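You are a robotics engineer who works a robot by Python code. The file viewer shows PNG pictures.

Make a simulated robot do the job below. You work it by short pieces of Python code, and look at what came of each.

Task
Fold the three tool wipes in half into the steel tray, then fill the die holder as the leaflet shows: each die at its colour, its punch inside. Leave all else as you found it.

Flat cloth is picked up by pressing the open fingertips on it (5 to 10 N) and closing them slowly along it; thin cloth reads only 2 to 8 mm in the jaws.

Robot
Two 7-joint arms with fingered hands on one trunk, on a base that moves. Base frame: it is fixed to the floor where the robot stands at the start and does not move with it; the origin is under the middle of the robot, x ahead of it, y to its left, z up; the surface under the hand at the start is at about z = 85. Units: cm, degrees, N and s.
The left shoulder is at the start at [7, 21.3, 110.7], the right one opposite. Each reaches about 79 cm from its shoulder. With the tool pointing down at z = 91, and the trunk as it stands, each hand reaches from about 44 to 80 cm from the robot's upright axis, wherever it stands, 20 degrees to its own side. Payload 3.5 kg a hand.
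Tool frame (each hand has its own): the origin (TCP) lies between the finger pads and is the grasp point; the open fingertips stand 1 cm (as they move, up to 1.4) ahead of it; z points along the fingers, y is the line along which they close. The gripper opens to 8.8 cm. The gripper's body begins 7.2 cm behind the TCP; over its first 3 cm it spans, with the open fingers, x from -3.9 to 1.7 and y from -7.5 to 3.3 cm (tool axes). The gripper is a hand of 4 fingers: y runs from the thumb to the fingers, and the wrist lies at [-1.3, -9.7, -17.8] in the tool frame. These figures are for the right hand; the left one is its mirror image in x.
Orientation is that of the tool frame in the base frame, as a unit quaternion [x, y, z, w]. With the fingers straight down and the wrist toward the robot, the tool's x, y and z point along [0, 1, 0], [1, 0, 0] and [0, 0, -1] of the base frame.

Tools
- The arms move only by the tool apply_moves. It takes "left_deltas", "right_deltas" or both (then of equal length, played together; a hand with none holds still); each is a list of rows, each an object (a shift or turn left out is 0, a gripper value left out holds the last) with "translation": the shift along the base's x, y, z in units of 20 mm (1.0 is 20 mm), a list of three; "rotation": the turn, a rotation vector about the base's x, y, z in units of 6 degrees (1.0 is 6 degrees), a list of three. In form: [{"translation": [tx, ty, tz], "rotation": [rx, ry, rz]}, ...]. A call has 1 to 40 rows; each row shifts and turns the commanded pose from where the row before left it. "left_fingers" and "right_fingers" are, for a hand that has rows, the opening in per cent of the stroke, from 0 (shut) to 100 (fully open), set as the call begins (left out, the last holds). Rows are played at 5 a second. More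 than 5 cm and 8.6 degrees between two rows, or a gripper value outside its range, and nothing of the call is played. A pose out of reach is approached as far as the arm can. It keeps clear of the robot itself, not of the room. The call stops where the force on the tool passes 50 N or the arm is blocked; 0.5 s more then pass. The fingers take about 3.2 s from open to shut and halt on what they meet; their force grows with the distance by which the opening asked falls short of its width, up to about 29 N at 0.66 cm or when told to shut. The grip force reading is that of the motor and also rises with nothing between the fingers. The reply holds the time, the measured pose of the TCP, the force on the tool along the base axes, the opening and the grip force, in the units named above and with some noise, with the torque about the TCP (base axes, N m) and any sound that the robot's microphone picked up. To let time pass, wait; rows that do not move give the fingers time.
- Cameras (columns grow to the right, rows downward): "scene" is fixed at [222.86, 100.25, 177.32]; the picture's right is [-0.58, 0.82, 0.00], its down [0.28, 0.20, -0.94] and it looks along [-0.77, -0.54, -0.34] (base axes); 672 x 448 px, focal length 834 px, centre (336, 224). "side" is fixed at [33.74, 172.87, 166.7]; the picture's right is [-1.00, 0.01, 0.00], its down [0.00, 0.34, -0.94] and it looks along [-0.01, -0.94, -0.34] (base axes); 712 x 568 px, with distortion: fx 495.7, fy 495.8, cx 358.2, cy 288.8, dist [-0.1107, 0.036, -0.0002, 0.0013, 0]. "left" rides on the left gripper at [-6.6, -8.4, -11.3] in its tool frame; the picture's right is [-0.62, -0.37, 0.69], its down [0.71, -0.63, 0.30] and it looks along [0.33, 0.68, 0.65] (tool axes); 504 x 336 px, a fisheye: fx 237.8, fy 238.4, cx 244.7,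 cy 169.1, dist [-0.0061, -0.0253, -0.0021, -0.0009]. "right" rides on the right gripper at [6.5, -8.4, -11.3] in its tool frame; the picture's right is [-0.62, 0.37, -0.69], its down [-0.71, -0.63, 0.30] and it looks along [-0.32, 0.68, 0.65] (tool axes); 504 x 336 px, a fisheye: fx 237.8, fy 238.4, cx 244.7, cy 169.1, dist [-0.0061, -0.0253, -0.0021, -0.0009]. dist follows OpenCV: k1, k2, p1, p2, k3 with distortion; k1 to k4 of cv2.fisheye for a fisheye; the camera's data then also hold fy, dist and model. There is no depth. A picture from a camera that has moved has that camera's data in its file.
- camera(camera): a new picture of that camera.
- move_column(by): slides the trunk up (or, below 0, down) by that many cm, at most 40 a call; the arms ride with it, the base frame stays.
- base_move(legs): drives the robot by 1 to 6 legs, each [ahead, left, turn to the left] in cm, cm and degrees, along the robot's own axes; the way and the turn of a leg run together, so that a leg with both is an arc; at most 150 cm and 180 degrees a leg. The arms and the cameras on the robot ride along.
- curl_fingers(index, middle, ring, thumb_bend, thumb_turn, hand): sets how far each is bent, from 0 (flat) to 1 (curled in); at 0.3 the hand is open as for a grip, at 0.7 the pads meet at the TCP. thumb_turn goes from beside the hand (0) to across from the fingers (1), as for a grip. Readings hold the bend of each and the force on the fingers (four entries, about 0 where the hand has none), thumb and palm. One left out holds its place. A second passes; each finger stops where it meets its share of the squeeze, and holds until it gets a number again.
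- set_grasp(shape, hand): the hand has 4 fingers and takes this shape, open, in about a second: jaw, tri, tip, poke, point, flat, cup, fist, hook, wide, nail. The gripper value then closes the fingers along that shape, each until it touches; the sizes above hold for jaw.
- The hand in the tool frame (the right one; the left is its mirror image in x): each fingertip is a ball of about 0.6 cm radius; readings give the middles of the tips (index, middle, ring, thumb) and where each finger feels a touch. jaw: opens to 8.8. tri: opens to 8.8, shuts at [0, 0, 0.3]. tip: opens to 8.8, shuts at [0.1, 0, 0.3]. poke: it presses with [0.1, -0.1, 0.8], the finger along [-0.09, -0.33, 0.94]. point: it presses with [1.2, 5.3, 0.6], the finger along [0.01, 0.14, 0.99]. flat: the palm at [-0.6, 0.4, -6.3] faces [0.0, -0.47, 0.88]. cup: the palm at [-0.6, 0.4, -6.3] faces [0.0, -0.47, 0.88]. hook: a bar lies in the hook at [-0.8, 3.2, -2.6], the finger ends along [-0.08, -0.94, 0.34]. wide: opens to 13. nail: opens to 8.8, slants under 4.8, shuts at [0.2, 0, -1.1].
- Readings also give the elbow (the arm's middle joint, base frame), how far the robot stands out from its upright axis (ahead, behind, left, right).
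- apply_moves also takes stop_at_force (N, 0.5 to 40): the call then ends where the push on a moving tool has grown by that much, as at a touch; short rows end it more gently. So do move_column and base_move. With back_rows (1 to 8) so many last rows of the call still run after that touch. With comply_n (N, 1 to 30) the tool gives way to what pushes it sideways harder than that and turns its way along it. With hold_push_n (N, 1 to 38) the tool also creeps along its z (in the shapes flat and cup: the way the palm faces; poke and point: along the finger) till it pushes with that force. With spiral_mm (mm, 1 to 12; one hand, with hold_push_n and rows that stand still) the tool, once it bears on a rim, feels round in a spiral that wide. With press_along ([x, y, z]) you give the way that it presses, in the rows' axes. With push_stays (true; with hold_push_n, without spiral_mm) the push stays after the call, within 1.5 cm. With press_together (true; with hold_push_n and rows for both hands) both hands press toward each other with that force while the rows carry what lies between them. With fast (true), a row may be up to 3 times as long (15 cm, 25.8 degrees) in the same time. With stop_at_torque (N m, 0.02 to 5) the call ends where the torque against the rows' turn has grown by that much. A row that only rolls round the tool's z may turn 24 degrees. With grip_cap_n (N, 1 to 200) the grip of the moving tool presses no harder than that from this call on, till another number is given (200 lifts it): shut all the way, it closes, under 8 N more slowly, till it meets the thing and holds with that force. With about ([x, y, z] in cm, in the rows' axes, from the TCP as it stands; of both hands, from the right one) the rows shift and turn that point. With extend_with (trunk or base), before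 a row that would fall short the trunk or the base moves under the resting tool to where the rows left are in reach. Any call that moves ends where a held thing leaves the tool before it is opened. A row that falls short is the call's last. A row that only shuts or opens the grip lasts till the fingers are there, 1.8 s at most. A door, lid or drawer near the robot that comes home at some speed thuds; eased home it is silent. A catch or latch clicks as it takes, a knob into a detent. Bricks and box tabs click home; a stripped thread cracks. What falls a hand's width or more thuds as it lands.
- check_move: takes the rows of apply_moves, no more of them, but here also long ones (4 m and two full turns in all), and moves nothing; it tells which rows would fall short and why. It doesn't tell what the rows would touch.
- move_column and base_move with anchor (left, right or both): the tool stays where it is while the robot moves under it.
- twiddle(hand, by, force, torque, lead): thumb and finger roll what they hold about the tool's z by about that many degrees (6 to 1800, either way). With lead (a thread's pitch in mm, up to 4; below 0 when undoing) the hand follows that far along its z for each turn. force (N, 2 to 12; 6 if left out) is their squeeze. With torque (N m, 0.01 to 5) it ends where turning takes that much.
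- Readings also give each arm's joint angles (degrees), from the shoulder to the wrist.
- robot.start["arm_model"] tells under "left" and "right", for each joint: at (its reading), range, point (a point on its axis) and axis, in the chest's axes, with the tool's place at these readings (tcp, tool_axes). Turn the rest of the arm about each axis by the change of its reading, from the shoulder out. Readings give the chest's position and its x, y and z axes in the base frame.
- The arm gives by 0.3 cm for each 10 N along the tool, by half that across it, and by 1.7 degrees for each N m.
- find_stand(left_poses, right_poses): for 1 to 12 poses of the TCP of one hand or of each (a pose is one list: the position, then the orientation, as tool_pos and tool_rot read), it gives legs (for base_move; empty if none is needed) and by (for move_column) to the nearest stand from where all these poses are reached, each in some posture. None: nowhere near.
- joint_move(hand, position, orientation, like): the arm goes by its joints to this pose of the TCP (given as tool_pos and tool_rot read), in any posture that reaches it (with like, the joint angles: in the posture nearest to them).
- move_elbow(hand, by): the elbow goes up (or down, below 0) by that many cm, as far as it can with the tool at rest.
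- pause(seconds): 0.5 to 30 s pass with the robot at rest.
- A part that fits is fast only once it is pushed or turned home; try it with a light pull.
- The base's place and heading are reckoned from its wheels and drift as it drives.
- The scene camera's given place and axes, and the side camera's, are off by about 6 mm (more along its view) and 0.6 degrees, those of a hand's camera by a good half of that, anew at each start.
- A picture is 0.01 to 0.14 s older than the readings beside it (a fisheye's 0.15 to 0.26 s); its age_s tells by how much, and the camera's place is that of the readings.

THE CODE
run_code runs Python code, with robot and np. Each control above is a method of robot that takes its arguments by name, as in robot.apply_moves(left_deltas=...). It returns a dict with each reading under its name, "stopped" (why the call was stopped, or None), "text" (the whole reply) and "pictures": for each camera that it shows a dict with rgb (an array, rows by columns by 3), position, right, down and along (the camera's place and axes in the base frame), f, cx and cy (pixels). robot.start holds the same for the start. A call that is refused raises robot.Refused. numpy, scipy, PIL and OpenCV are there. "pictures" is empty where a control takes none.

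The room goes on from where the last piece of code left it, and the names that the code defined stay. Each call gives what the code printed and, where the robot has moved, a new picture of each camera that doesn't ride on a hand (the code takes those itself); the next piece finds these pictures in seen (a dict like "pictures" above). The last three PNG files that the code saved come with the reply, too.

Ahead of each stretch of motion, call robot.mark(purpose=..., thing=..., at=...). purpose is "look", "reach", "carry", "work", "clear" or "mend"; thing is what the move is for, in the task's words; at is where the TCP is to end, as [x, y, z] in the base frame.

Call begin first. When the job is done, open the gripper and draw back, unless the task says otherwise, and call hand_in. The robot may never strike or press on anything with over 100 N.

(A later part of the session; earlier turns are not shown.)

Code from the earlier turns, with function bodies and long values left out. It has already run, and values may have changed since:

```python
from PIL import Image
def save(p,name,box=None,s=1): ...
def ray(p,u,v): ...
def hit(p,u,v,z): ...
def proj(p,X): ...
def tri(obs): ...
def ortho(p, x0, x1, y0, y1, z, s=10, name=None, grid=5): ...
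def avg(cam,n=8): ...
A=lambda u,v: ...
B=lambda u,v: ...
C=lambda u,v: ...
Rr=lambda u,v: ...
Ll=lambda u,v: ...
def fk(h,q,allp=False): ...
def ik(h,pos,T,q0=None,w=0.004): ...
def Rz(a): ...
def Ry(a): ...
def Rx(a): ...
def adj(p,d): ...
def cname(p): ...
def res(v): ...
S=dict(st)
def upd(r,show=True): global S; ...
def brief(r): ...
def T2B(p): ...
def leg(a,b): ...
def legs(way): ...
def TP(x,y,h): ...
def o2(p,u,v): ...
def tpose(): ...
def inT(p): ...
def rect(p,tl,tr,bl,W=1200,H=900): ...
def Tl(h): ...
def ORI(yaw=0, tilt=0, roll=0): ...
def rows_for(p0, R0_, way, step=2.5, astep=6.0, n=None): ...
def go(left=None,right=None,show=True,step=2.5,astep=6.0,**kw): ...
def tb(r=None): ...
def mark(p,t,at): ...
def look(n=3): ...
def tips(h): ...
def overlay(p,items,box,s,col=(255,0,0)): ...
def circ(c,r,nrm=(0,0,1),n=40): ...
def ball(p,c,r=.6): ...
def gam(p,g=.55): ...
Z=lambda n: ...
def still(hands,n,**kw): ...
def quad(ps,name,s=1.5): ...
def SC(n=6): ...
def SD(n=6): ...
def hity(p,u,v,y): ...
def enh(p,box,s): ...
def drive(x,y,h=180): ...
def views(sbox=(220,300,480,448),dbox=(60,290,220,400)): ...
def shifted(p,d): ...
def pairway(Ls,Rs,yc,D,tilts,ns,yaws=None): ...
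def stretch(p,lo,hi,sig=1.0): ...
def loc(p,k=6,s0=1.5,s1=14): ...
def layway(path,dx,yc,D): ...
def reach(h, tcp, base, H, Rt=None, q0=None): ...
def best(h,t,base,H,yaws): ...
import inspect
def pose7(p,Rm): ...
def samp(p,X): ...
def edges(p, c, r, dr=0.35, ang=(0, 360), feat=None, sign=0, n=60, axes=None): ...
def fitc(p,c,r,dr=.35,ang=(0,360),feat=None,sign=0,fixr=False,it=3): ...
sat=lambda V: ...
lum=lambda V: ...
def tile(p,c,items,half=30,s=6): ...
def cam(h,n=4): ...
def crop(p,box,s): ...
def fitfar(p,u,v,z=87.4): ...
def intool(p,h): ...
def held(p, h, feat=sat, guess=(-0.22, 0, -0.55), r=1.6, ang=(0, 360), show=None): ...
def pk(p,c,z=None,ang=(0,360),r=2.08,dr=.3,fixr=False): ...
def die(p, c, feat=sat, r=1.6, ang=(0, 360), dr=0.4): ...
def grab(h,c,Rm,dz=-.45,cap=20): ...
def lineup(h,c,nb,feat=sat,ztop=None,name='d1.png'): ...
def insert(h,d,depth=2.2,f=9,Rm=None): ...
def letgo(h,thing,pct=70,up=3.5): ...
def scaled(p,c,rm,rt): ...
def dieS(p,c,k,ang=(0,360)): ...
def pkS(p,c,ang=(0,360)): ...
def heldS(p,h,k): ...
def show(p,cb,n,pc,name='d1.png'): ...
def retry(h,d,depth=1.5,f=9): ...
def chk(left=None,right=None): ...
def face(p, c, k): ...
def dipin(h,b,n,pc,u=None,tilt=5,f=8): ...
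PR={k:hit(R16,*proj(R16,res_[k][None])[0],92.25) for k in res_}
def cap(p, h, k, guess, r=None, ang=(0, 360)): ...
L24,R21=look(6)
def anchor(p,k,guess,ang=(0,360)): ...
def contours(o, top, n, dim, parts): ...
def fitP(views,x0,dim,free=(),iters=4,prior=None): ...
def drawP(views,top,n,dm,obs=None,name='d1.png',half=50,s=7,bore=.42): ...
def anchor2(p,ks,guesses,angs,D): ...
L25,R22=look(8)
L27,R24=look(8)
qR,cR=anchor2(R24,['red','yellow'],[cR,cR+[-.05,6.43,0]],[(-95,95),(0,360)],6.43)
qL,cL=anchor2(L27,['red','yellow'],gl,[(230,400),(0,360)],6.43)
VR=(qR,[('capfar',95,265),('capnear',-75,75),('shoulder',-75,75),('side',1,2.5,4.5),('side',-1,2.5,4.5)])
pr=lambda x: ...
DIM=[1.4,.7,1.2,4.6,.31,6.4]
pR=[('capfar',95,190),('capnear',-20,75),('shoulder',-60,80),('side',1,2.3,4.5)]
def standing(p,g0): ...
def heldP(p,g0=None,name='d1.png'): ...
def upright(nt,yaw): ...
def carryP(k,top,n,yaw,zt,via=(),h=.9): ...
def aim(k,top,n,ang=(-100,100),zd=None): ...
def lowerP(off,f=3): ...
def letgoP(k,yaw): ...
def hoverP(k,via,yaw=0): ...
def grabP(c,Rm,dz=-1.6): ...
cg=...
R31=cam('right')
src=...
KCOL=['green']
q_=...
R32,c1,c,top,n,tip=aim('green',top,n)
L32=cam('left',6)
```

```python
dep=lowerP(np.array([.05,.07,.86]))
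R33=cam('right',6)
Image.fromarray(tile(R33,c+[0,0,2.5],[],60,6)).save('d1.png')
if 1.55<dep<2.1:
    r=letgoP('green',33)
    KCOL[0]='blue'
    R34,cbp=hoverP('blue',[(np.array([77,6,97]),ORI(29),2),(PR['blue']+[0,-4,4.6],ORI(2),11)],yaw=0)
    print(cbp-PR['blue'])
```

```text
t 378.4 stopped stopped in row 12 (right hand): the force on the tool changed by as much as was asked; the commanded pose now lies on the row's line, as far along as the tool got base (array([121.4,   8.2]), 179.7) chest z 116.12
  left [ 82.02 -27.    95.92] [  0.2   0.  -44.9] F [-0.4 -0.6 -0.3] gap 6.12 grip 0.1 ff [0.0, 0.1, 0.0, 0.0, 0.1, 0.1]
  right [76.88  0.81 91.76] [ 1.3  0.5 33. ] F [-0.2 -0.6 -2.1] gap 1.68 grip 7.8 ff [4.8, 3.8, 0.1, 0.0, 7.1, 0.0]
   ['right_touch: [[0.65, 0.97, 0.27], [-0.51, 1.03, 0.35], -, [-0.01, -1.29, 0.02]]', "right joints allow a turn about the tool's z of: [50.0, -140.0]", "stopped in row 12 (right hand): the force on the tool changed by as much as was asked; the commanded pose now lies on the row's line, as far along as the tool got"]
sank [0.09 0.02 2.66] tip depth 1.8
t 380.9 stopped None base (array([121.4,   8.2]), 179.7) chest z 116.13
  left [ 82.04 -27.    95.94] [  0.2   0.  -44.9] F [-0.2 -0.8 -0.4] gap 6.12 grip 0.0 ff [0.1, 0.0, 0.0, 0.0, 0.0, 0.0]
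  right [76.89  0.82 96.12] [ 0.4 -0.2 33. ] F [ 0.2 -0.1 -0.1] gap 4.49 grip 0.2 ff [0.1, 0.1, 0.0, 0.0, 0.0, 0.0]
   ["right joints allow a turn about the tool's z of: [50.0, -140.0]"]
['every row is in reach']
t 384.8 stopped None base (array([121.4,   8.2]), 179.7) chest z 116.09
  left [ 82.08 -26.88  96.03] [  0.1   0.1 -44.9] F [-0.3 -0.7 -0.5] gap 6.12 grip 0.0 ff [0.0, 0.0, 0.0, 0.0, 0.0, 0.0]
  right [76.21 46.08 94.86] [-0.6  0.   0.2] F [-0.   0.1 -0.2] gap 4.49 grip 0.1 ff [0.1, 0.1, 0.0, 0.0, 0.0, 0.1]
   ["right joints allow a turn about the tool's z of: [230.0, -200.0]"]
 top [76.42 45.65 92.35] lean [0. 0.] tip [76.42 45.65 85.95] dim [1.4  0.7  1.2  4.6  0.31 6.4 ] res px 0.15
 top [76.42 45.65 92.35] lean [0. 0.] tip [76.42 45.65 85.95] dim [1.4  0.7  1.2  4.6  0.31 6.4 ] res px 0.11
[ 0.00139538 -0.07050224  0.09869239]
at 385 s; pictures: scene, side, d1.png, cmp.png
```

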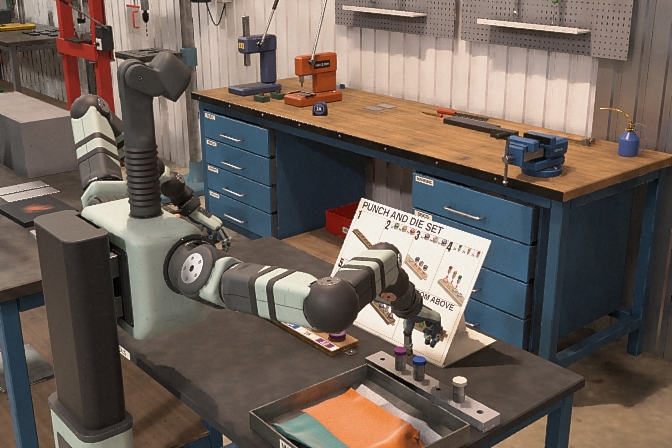

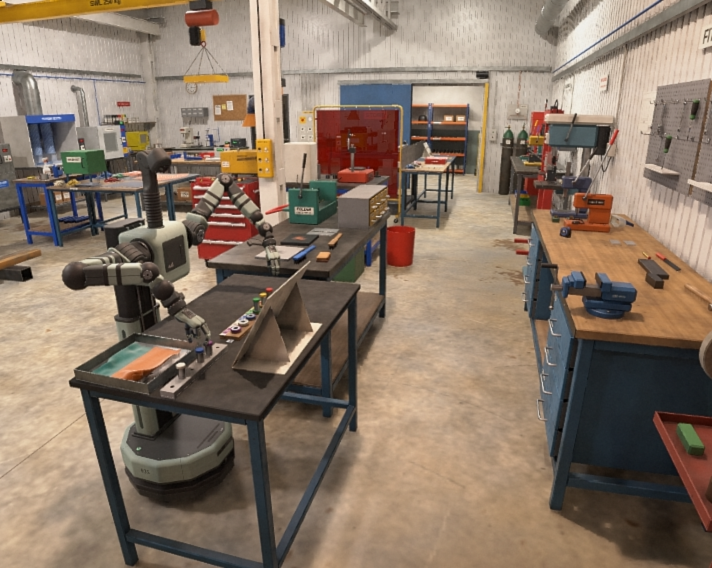

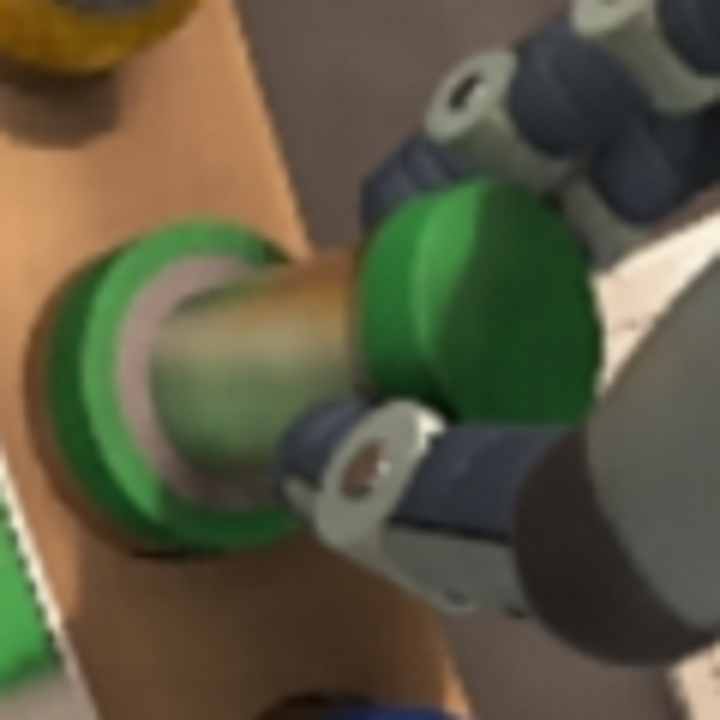

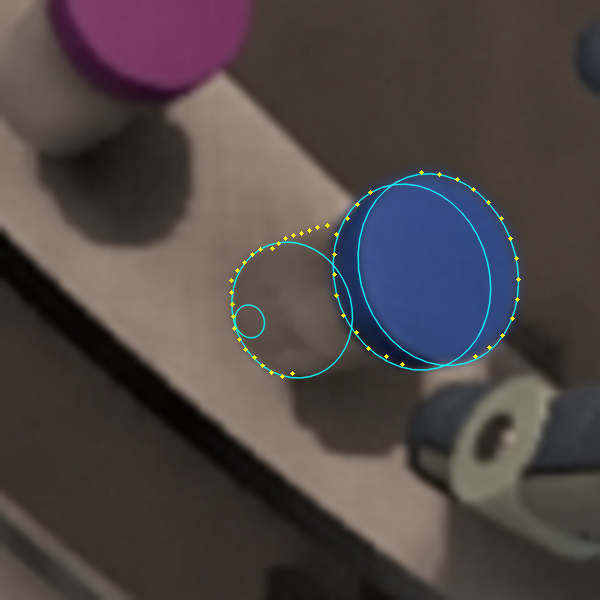

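```python
def gripok():
    f=np.array(S['right_fingertips']);ff=S['right_finger forces']
    return abs(f[0,1]-f[1,1])<.45 and min(ff[0],ff[1])>1.2 and f[3,1]<-1.3 and 1.1<min(f[0,1],f[1,1])
r=grabP(cbp,ORI(0))
R35=cam('right');top,n=heldP(R35,name='l1.png')
assert not r['stopped'] and gripok() and np.linalg.norm(top-cbp)<.6
top,n=carryP('blue',top,n,25,99.3,via=[([76.6,35,99.3],7,4)])
R36,c1,c,top,n,tip=aim('blue',top,n)
print('tip-bore',(tip-c1).round(2),(tip-c).round(2))
Image.fromarray(tile(R36,c+[0,0,1],[circ(tip,.6,n),circ(c,.72)],24,15)).save('cmp.png')
```

```text
t 386.9 stopped None base (array([121.4,   8.2]), 179.7) chest z 116.09
  left [ 82.06 -26.9   96.01] [  0.1   0.1 -44.9] F [-0.3 -0.7 -0.5] gap 6.12 grip 0.0 ff [0.0, 0.0, 0.0, 0.0, 0.0, 0.1]
  right [76.28 45.96 90.77] [ 0.3 -0.   0.2] F [0.1 0.1 0. ] gap 4.49 grip 0.1 ff [0.0, 0.0, 0.1, 0.0, 0.0, 0.0]
   ["right joints allow a turn about the tool's z of: [260.0, -210.0]"]
t 389.3 stopped None base (array([121.4,   8.2]), 179.7) chest z 116.09
  left [ 82.07 -26.87  96.03] [  0.1   0.1 -44.9] F [-0.3 -0.7 -0.4] gap 6.12 grip 0.1 ff [0.0, 0.1, 0.0, 0.0, 0.1, 0.0]
  right [76.29 46.01 90.71] [0.2 0.  0.2] F [-0.4 -0.   0.2] gap 1.66 grip 7.8 ff [5.4, 4.7, 0.0, 0.0, 7.4, 0.0]
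   ['left_mean force: [-0.48, -0.56, -0.47]', 'right_mean force: [-0.17, 0.11, 0.03]', 'right_touch: [[0.49, 0.95, 0.2], [-0.58, 1.11, 0.24], -, [-0.11, -1.27, -0.06]]', "right joints allow a turn about the tool's z of: [260.0, -210.0]"]
[[ 0.76  1.2   0.37]
 [-0.68  1.56  0.3 ]
 [-2.04 -0.45 -5.29]
 [ 0.03 -1.62  0.18]]
score 41.0 top in tool [ 0.   -0.29 -1.67] at fingers [ 0.03 -0.33 -0.07] tip in tool [ 0.14 -0.42  4.73] lean [ 1.1 -1. ] top [76.58 46.01 92.38]
['every row is in reach']
t 395.2 stopped None base (array([121.4,   8.2]), 179.7) chest z 116.16
  left [ 82.05 -27.01  95.96] [  0.2   0.  -44.9] F [-0.2 -0.6 -0.3] gap 6.12 grip 0.1 ff [0.1, 0.0, 0.1, 0.1, 0.0, 0.0]
  right [76.87  7.21 94.48] [ 0.9  1.6 24.9] F [ 0.4 -0.2 -2.2] gap 1.44 grip 7.7 ff [3.8, 4.5, 0.1, 0.0, 7.1, 0.0]
   ['left_mean force: [-0.27, -0.52, -0.36]', 'right_mean force: [0.16, -0.27, -2.06]', 'right_touch: [[0.53, 0.87, 0.18], [-0.67, 1.13, 0.24], -, [-0.16, -1.22, 0.03]]', "right joints allow a turn about the tool's z of: [70.0, -160.0]"]
[[ 0.66  1.1   0.36]
 [-0.71  1.44  0.22]
 [-2.02 -0.39 -5.49]
 [-0.18 -1.63  0.36]]
die [77.09  7.36 88.8 ] 1.595 0.005 by size [77.07  7.36 88.77]
score 40.8 top in tool [-0.14 -0.25 -1.62] at fingers [-0.07 -0.29 -0.02] tip in tool [ 0.14 -0.42  4.77] lean [ 0.7 -1.1] top [77.09  7.43 96.1 ]
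tip-bore [ 0.08 -0.05  0.9 ] [ 0.1  -0.05  0.93]
at 395 s; pictures: scene, side, l1.png, d1.png, cmp.png
```

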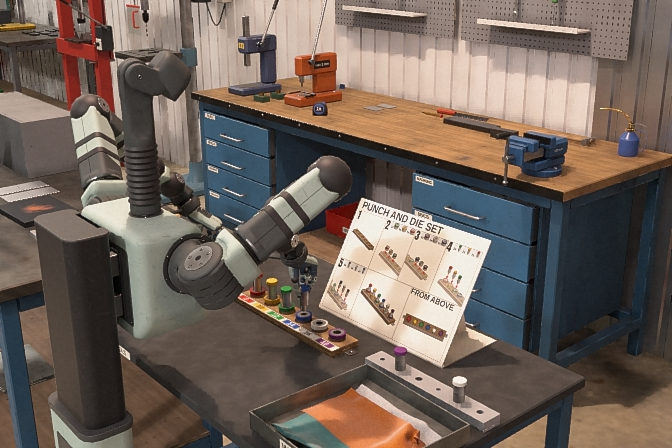

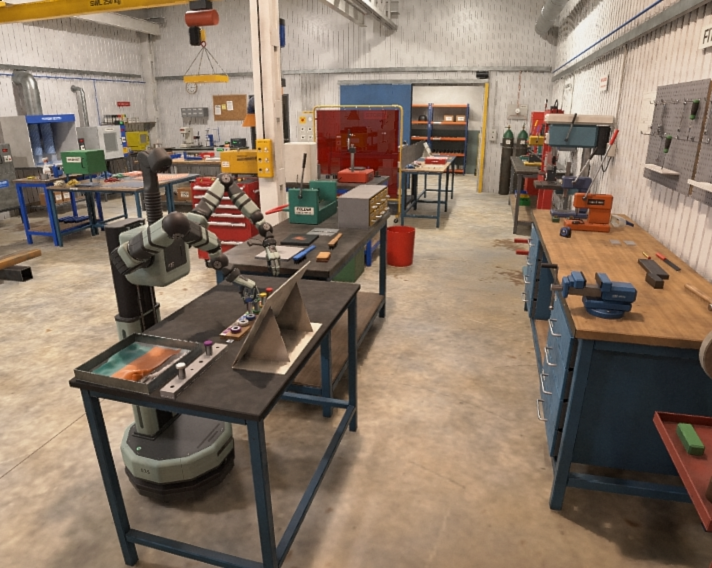

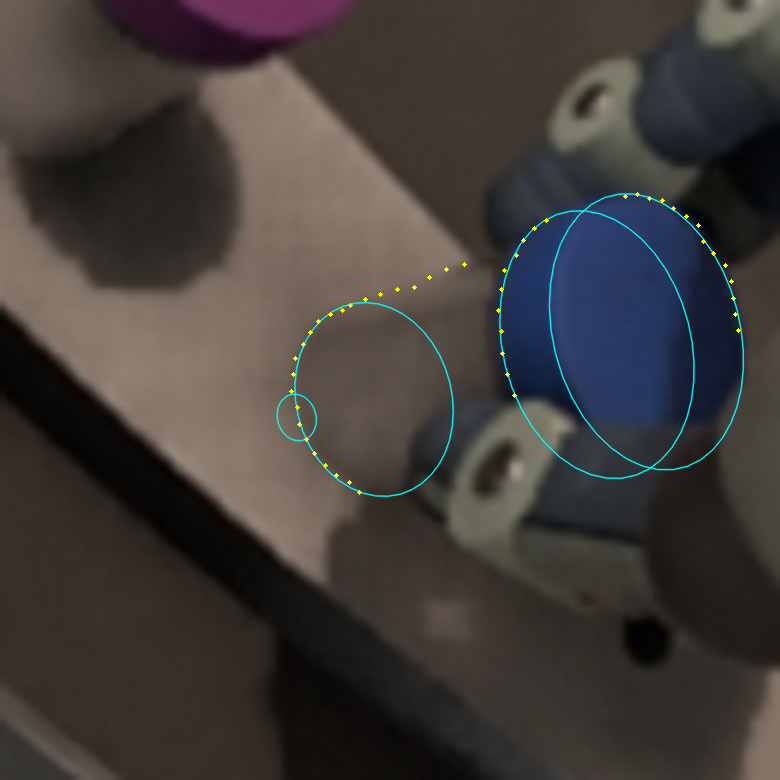

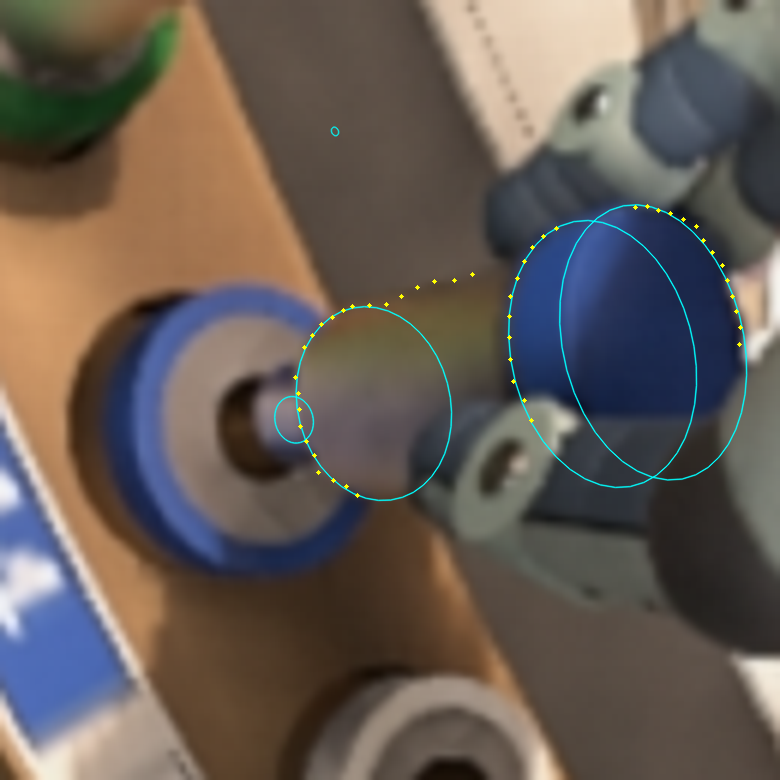

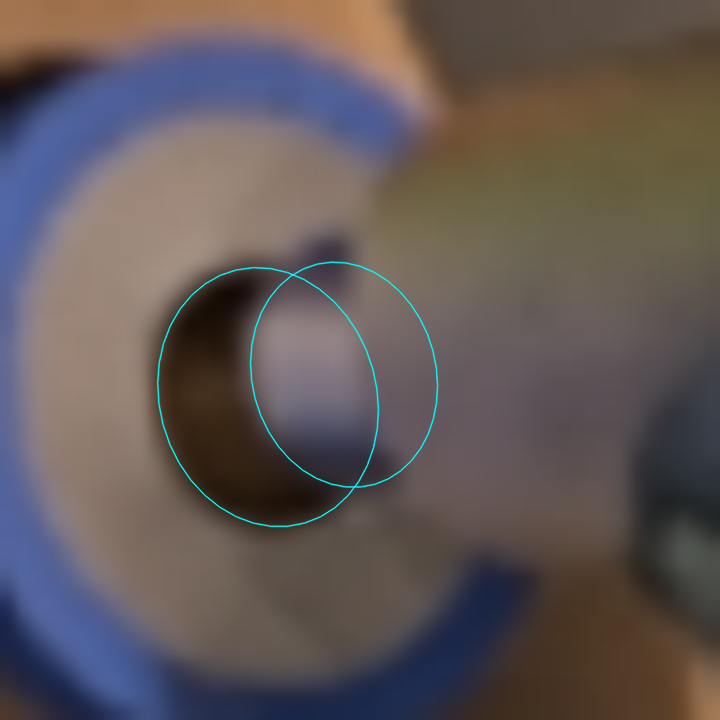

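```python
dep=lowerP(np.array([.1,-.06,.91]))
R37=cam('right',6)
Image.fromarray(tile(R37,c+[0,0,2.5],[],60,6)).save('d1.png')
if 1.55<dep<2.1:
    r=letgoP('blue',25)
    KCOL[0]='white';PR['white']=np.array([76.35,56.8,92.3])
    R38,cwp=hoverP('white',[(np.array([77,12,97]),ORI(22),2),(PR['white']+[0,-4,4.6],ORI(-3),12)],yaw=-5)
    print(cwp-PR['white'])
```

```text
t 398.1 stopped stopped in row 12 (right hand): the force on the tool changed by as much as was asked; the commanded pose now lies on the row's line, as far along as the tool got base (array([121.4,   8.2]), 179.7) chest z 116.16
  left [ 82.03 -27.02  95.95] [  0.2   0.  -44.9] F [-0.  -0.6 -0.3] gap 6.12 grip 0.0 ff [0.0, 0.0, 0.0, 0.0, 0.0, 0.0]
  right [76.79  7.28 91.76] [ 0.9  1.6 24.9] F [ 0.1 -0.8 -0.9] gap 1.42 grip 8.0 ff [3.7, 4.4, 0.0, 0.1, 7.1, 0.0]
   ['right_touch: [[0.39, 0.92, 0.21], [-0.72, 1.14, 0.33], -, [-0.07, -1.24, 0.09]]', "right joints allow a turn about the tool's z of: [70.0, -160.0]", "stopped in row 12 (right hand): the force on the tool changed by as much as was asked; the commanded pose now lies on the row's line, as far along as the tool got"]
sank [ 0.08 -0.07  2.72] tip depth 1.81
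t 400.6 stopped None base (array([121.4,   8.2]), 179.7) chest z 116.16
  left [ 82.04 -27.01  95.96] [  0.2   0.  -44.9] F [-0.3 -0.4 -0.4] gap 6.12 grip 0.1 ff [0.0, 0.0, 0.0, 0.0, 0.0, 0.1]
  right [76.79  7.31 96.12] [ 0.1 -0.1 24.8] F [0.  0.2 0. ] gap 4.63 grip 0.1 ff [0.1, 0.0, 0.1, 0.0, 0.0, 0.0]
   ["right joints allow a turn about the tool's z of: [70.0, -170.0]"]
['every row is in reach']
t 404.9 stopped None base (array([121.4,   8.2]), 179.7) chest z 116.19
  left [ 82.07 -26.87  96.02] [  0.1   0.1 -44.9] F [-0.3 -0.6 -0.3] gap 6.12 grip 0.0 ff [0.0, 0.0, 0.0, 0.1, 0.0, 0.0]
  right [76.24 57.28 94.88] [-0.2 -0.1 -4.8] F [ 0.2 -0.  -0.1] gap 4.63 grip 0.0 ff [0.0, 0.0, 0.0, 0.0, 0.1, 0.0]
   ["right joints allow a turn about the tool's z of: [140.0, -210.0]"]
 top [76.42 56.67 92.43] lean [ 0. -0.] tip [76.42 56.67 86.03] dim [1.4  0.7  1.2  4.6  0.31 6.4 ] res px 0.14
 top [76.42 56.67 92.43] lean [ 0. -0.] tip [76.42 56.67 86.03] dim [1.4  0.7  1.2  4.6  0.31 6.4 ] res px 0.1
[ 0.07192654 -0.1328646   0.13026624]
at 405 s; pictures: scene, side, d1.png, cmp.png
```

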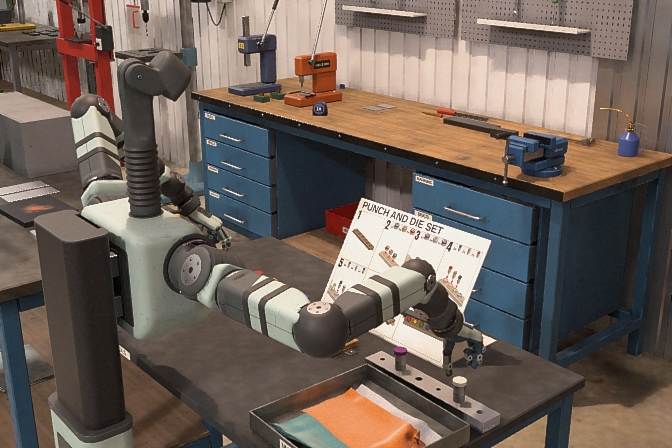

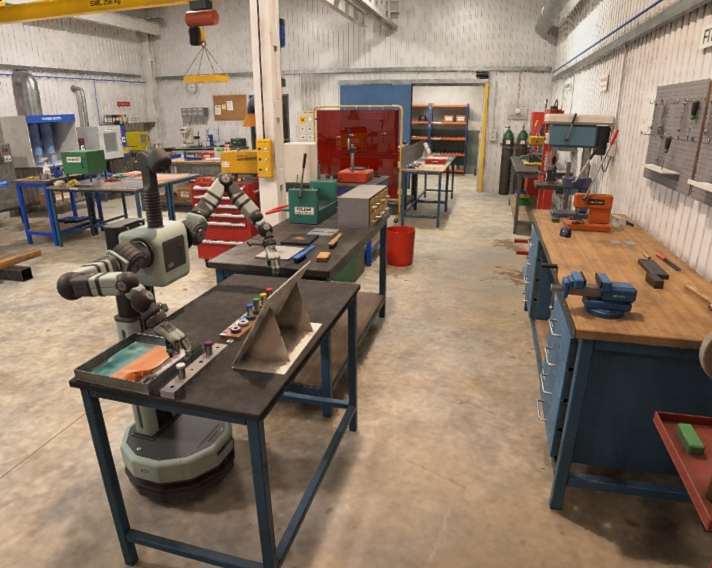

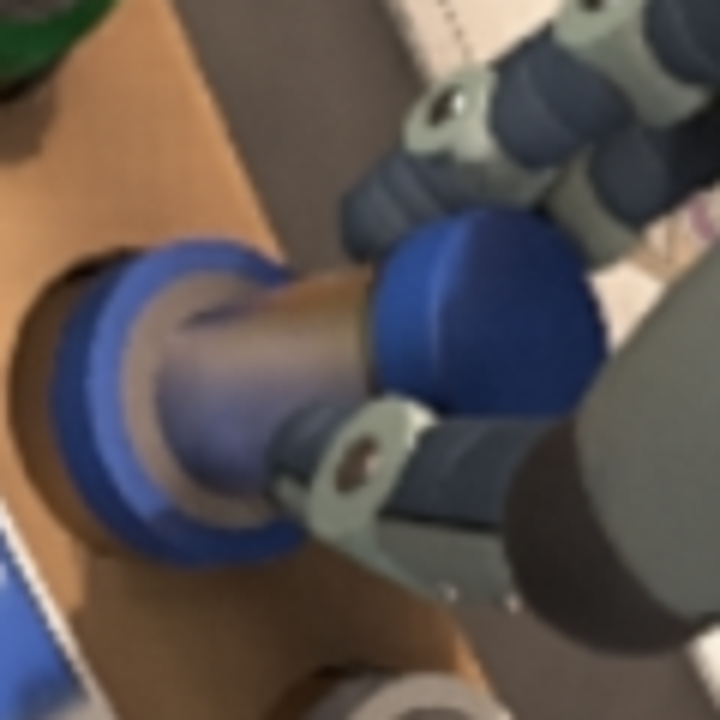

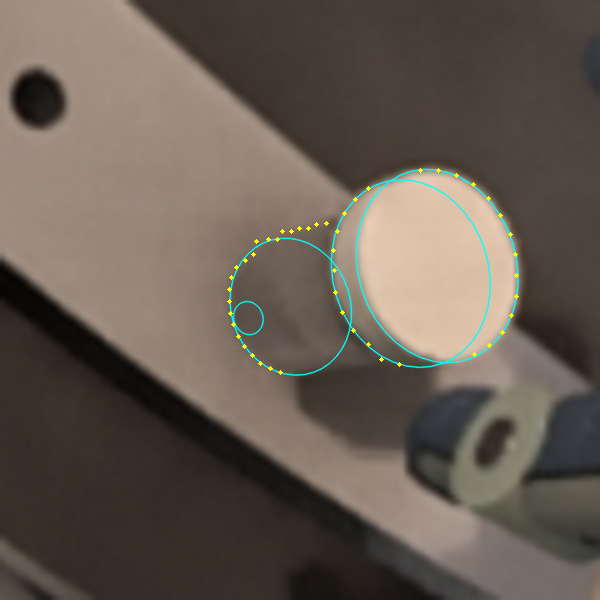

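```python
r=grabP(cwp+[0,.06,0],ORI(-5))
R39=cam('right');top,n=heldP(R39,name='l1.png')
assert not r['stopped'] and gripok() and np.linalg.norm(top-cwp)<.6
top,n=carryP('white',top,n,17,99.3,via=[([76.6,35,99.3],6,7)])
R40,c1,c,top,n,tip=aim('white',top,n)
print('tip-bore',(tip-c1).round(2),(tip-c).round(2))
Image.fromarray(tile(R40,c+[0,0,1],[circ(tip,.7,n),circ(c,.82)],24,15)).save('cmp.png')
```

```text
t 406.9 stopped None base (array([121.4,   8.2]), 179.7) chest z 116.19
  left [ 82.08 -26.86  96.02] [  0.    0.  -44.9] F [-0.2 -0.7 -0.4] gap 6.12 grip 0.0 ff [0.1, 0.0, 0.0, 0.0, 0.0, 0.0]
  right [76.26 57.11 90.82] [ 0.   0.3 -4.8] F [-0.1 -0.2  0.1] gap 4.63 grip 0.1 ff [0.0, 0.0, 0.1, 0.0, 0.1, 0.0]
   ["right joints allow a turn about the tool's z of: [140.0, -210.0]"]
t 409.4 stopped None base (array([121.4,   8.2]), 179.7) chest z 116.18
  left [ 82.07 -26.85  96.03] [  0.    0.  -44.9] F [-0.2 -0.7 -0.4] gap 6.12 grip 0.0 ff [0.1, 0.0, 0.1, 0.1, 0.1, 0.0]
  right [76.24 57.1  90.75] [ 0.   0.3 -4.8] F [-0.4 -0.   0. ] gap 1.82 grip 8.3 ff [4.3, 4.0, 0.0, 0.1, 7.3, 0.1]
   ['left_mean force: [-0.4, -0.51, -0.39]', 'right_mean force: [-0.28, 0.04, 0.08]', 'right_touch: [[0.6, 1.09, 0.15], [-0.56, 1.16, 0.23], -, [0.03, -1.25, -0.09]]', "right joints allow a turn about the tool's z of: [140.0, -210.0]"]
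[[ 0.72  1.43  0.34]
 [-0.69  1.45  0.34]
 [-2.14 -0.56 -5.25]
 [ 0.05 -1.58  0.18]]
score 41.4 top in tool [ 0.21 -0.38 -1.76] at fingers [ 0.21 -0.38 -0.16] tip in tool [ 0.24 -0.41  4.64] lean [-0.  -0.2] top [76.61 56.86 92.51]
['every row is in reach']
t 414.9 stopped None base (array([121.4,   8.2]), 179.7) chest z 116.25
  left [ 82.06 -27.01  95.96] [  0.2   0.  -44.9] F [-0.3 -0.4 -0.5] gap 6.12 grip 0.0 ff [0.0, 0.0, 0.1, 0.1, 0.0, 0.0]
  right [76.87 13.69 94.45] [ 0.1  0.2 16.8] F [ 0.3 -0.  -1.9] gap 1.82 grip 8.3 ff [3.8, 4.5, 0.1, 0.0, 7.0, 0.1]
   ['left_mean force: [-0.41, -0.41, -0.48]', 'right_mean force: [0.17, 0.11, -1.95]', 'right_touch: [[0.57, 1.09, 0.16], [-0.56, 1.24, 0.27], -, [0.08, -1.3, -0.11]]', "right joints allow a turn about the tool's z of: [90.0, -180.0]"]
[[ 0.72  1.43  0.34]
 [-0.69  1.45  0.34]
 [-2.13 -0.46 -5.52]
 [ 0.05 -1.58  0.18]]
die [77.31 13.7  88.8 ] 1.58 0.007 by size [77.21 13.74 88.61]
score 42.3 top in tool [ 0.16 -0.27 -1.73] at fingers [ 0.18 -0.31 -0.13] tip in tool [ 0.24 -0.44  4.67] lean [ 1.5 -0.2] top [77.18 13.61 96.18]
tip-bore [ 0.03 -0.1   0.98] [ 0.14 -0.15  1.17]
at 415 s; pictures: scene, side, l1.png, d1.png, cmp.png
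```

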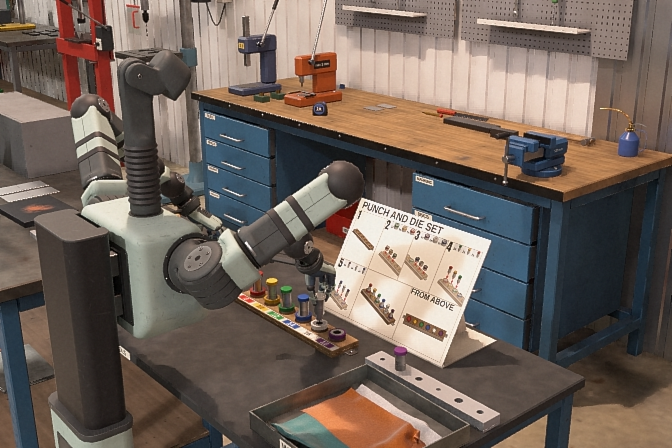

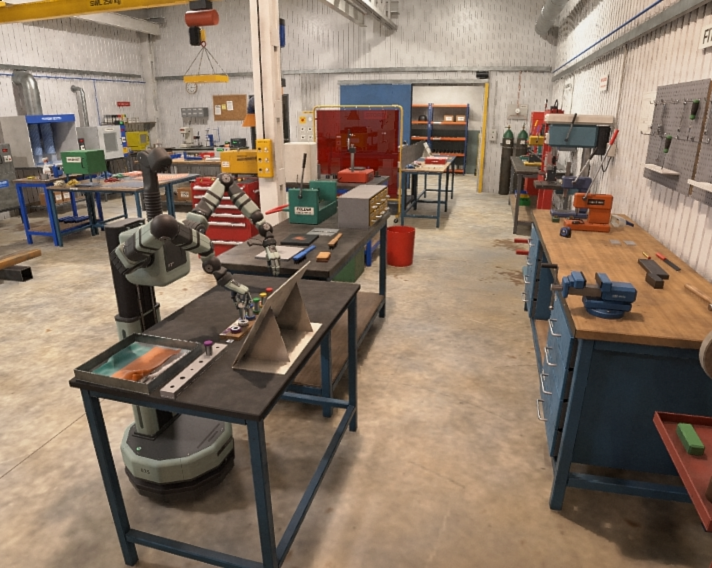

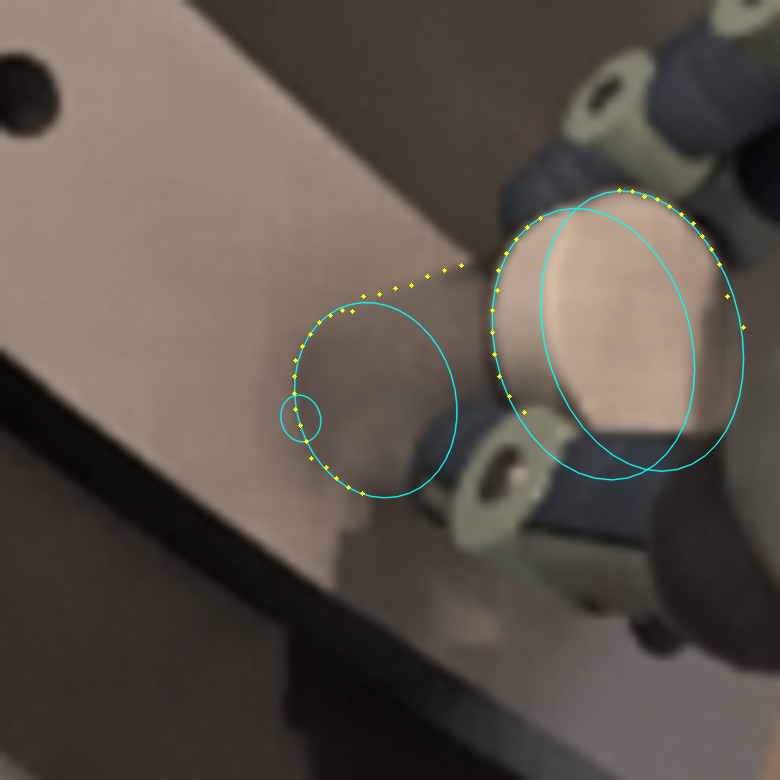

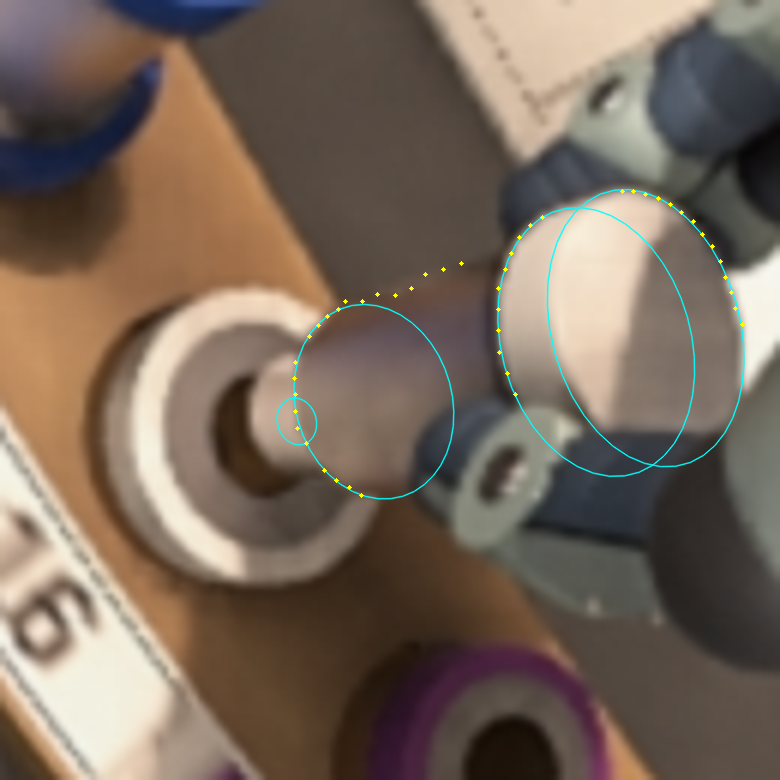

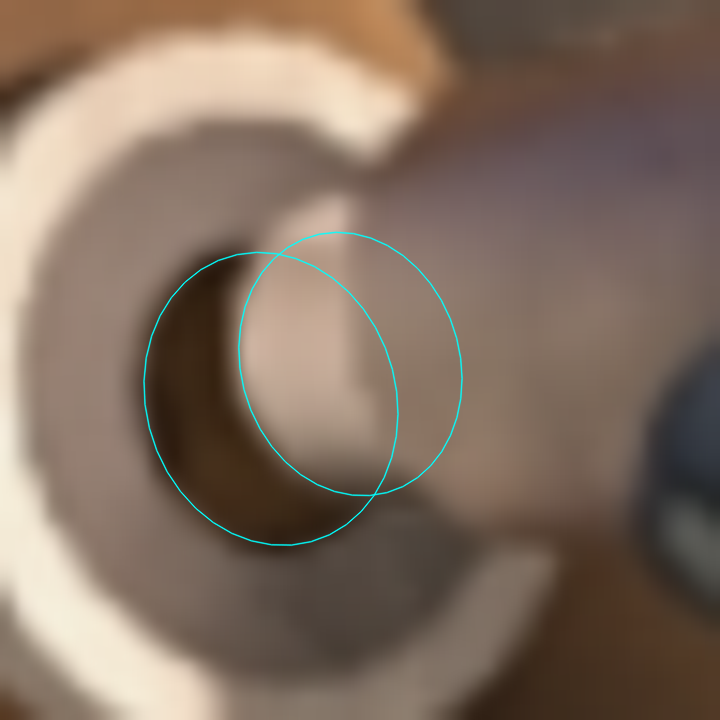

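```python
dep=lowerP(np.array([.06,-.16,1.0]))
R41=cam('right',6)
Image.fromarray(tile(R41,c+[0,0,2.5],[],60,6)).save('d1.png')
if 1.55<dep<2.1:
    r=letgoP('white',17)
    KCOL[0]='purple';PR['purple']=np.array([76.48,40.15,92.3])
    R42,cpp=hoverP('purple',[(np.array([77,18,97]),ORI(15),2),(PR['purple']+[0,-3,4.4],ORI(4),6)],yaw=3)
    print(cpp-PR['purple'])
```

```text
t 416.8 stopped stopped in row 7 (right hand): the force on the tool changed by as much as was asked; the commanded pose now lies on the row's line, as far along as the tool got base (array([121.4,   8.2]), 179.7) chest z 116.25
  left [ 82.05 -27.    95.96] [  0.2   0.  -44.9] F [-0.3 -0.6 -0.4] gap 6.12 grip 0.0 ff [0.0, 0.1, 0.0, 0.0, 0.0, 0.0]
  right [76.73 13.91 93.45] [ 0.1  0.2 16.8] F [-0.   0.1 -1.3] gap 1.82 grip 8.0 ff [3.9, 3.6, 0.0, 0.0, 6.6, 0.0]
   ['right_touch: [[0.61, 1.02, 0.2], [-0.64, 1.16, 0.26], -, [0.0, -1.24, 0.01]]', "right joints allow a turn about the tool's z of: [100.0, -180.0]", "stopped in row 7 (right hand): the force on the tool changed by as much as was asked; the commanded pose now lies on the row's line, as far along as the tool got"]
sank [ 0.13 -0.22  1.  ] tip depth 0.0
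at 417 s; pictures: scene, side, d1.png
```

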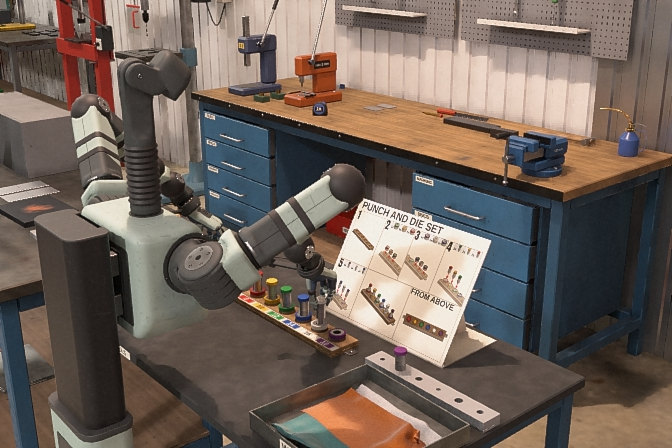

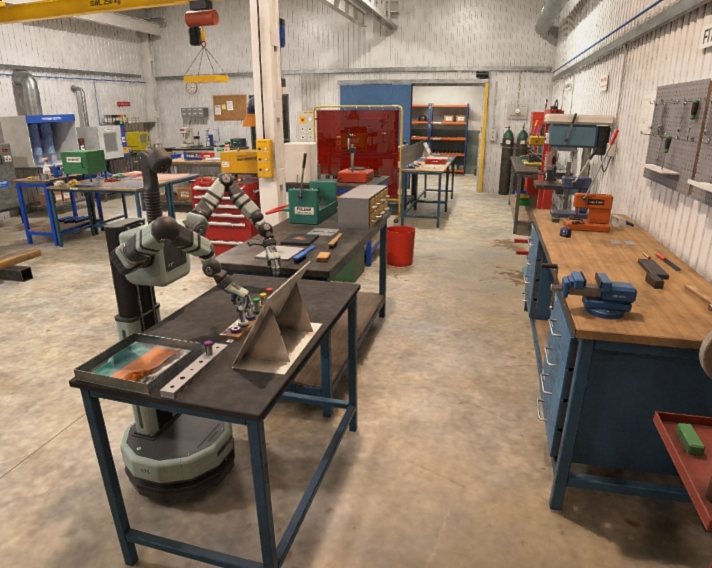

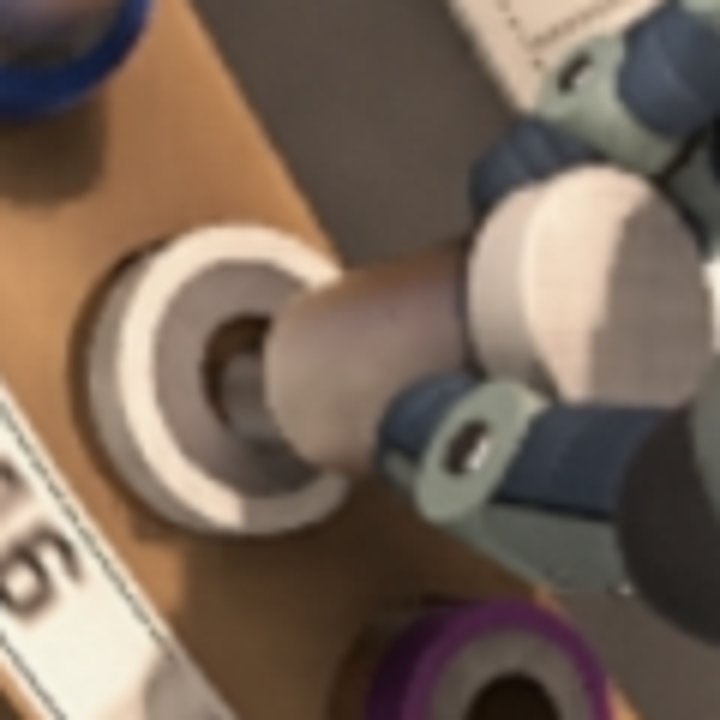

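```python
t,Rm=Tl('right')
R41,c1,c,top,n,tip=aim('white',top+[-.13,.22,-1],n)
print('tip-bore',(tip-c1).round(2),(tip-c).round(2))
az=np.degrees(np.arctan2(*(R41['position']-c1)[[1,0]]))
Image.fromarray(np.hstack([tile(R41,c1+[0,0,.5],[circ(tip,.72,n),circ(c1,.83)],20,18),tile(gam(R41,.6),c1+[0,0,.5],[],20,18)])).save('cmp.png')
print(az,proj(R41,np.array([c1,c1+[1,0,0],c1+[0,1,0]])))
```

```text
die [77.18 13.52 88.8 ] 1.585 0.007 by size [77.11 13.55 88.67]
score 42.7 top in tool [ 0.21 -0.36 -1.8 ] at fingers [ 0.22 -0.4  -0.2 ] tip in tool [ 0.27 -0.53  4.6 ] lean [ 1.4 -0. ] top [77.14 13.82 95.24]
tip-bore [0.12 0.3  0.05] [0.19 0.27 0.17]
-19.810370509009566 [[188.69733994 221.27019554]
 [179.94717628 228.15602429]
 [195.39852298 231.80116444]]
at 417 s; pictures: d1.png, cmp.png
```

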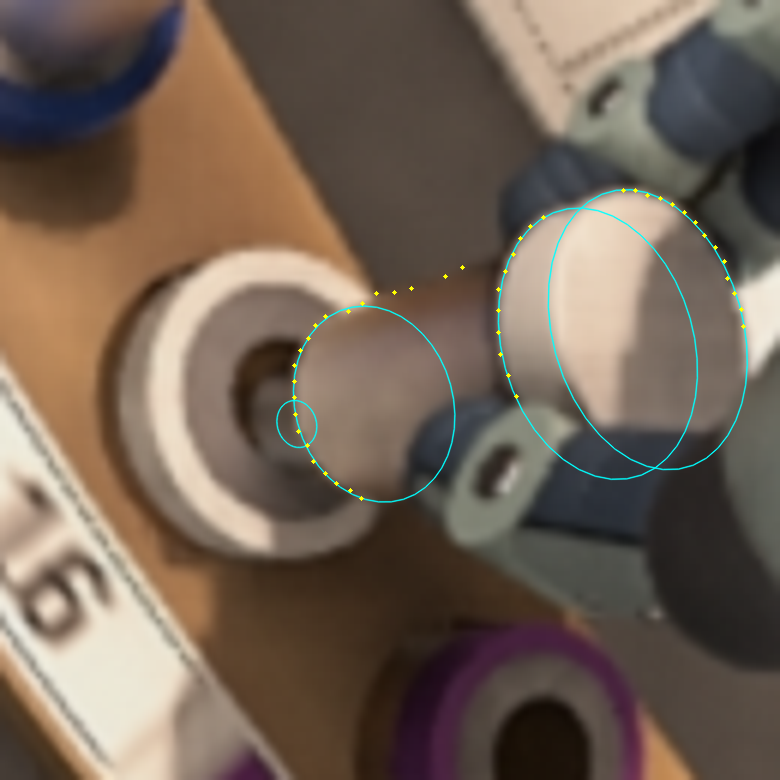

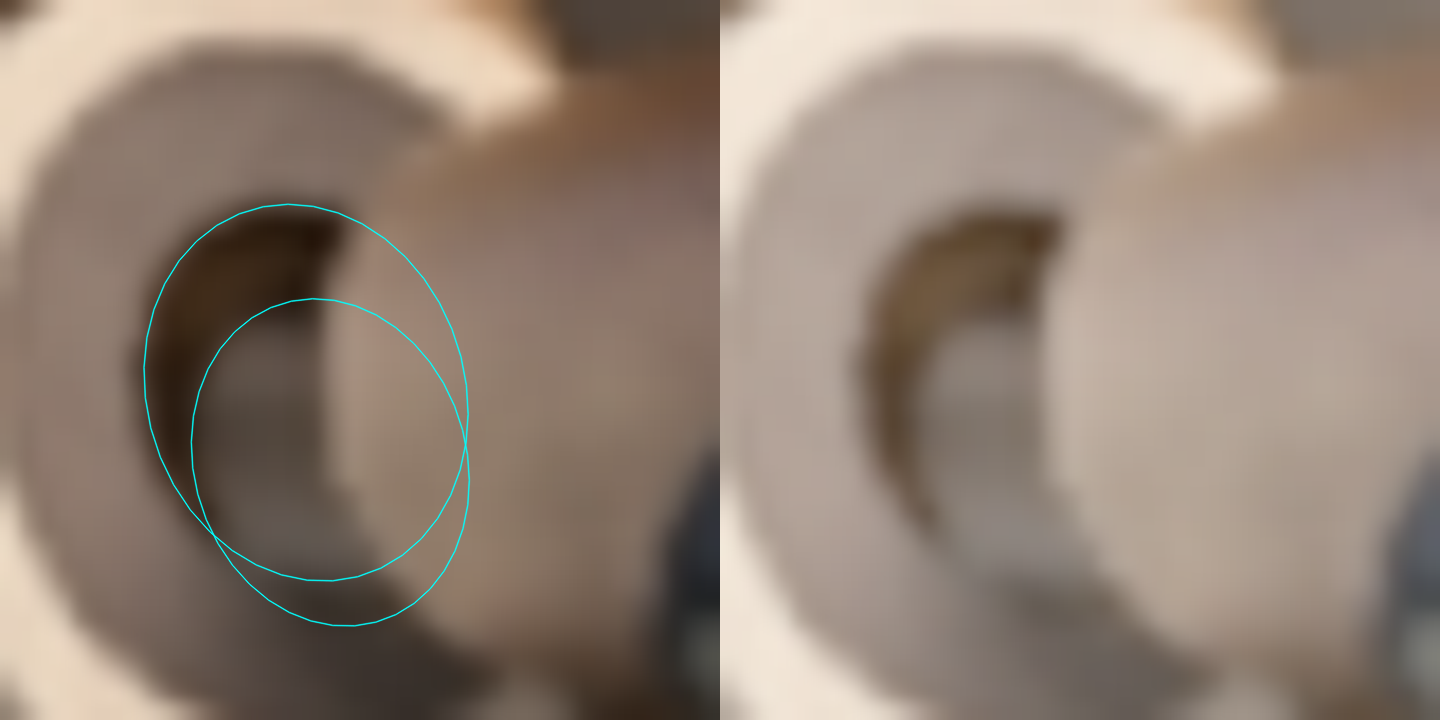

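```python
t,Rm=Tl('right');d=np.array([-.09,-.22,.2])
r=go(right=[(t+[0,0,.2],Rm,1),(t+d,Rm,1),(t+d,Rm,2)])
R41,c1,c,top,n,tip=aim('white',top+d,n)
print('tip-bore',(tip-c1).round(2),(tip-c).round(2))
Image.fromarray(np.hstack([tile(R41,c1+[0,0,.5],[circ(tip,.72,n),circ(c1,.83)],20,18),tile(gam(R41,.6),c1+[0,0,.5],[],20,18)])).save('cmp.png')
```

```text
t 417.8 stopped None base (array([121.4,   8.2]), 179.7) chest z 116.25
  left [ 82.06 -27.01  95.96] [  0.2   0.  -44.9] F [-0.3 -0.6 -0.3] gap 6.12 grip 0.1 ff [0.1, 0.1, 0.0, 0.0, 0.1, 0.0]
  right [76.72 13.65 93.6 ] [ 0.1  0.2 16.8] F [ 0.4  0.1 -2. ] gap 1.87 grip 8.1 ff [4.0, 3.4, 0.0, 0.0, 6.8, 0.1]
   ['left_mean force: [-0.4, -0.46, -0.39]', 'right_mean force: [0.19, 0.01, -1.92]', 'right_touch: [[0.58, 0.95, 0.19], [-0.53, 1.07, 0.22], -, [0.03, -1.26, -0.02]]', "right joints allow a turn about the tool's z of: [90.0, -180.0]"]
die [77.21 13.59 88.8 ] 1.586 0.008 by size [77.13 13.61 88.67]
score 41.8 top in tool [ 0.17 -0.32 -1.82] at fingers [ 0.17 -0.38 -0.22] tip in tool [ 0.16 -0.54  4.57] lean [1.7 0.8] top [77.08 13.58 95.42]
tip-bore [0.06 0.08 0.22] [0.14 0.05 0.35]
at 418 s; pictures: scene, side, d1.png, cmp.png
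```

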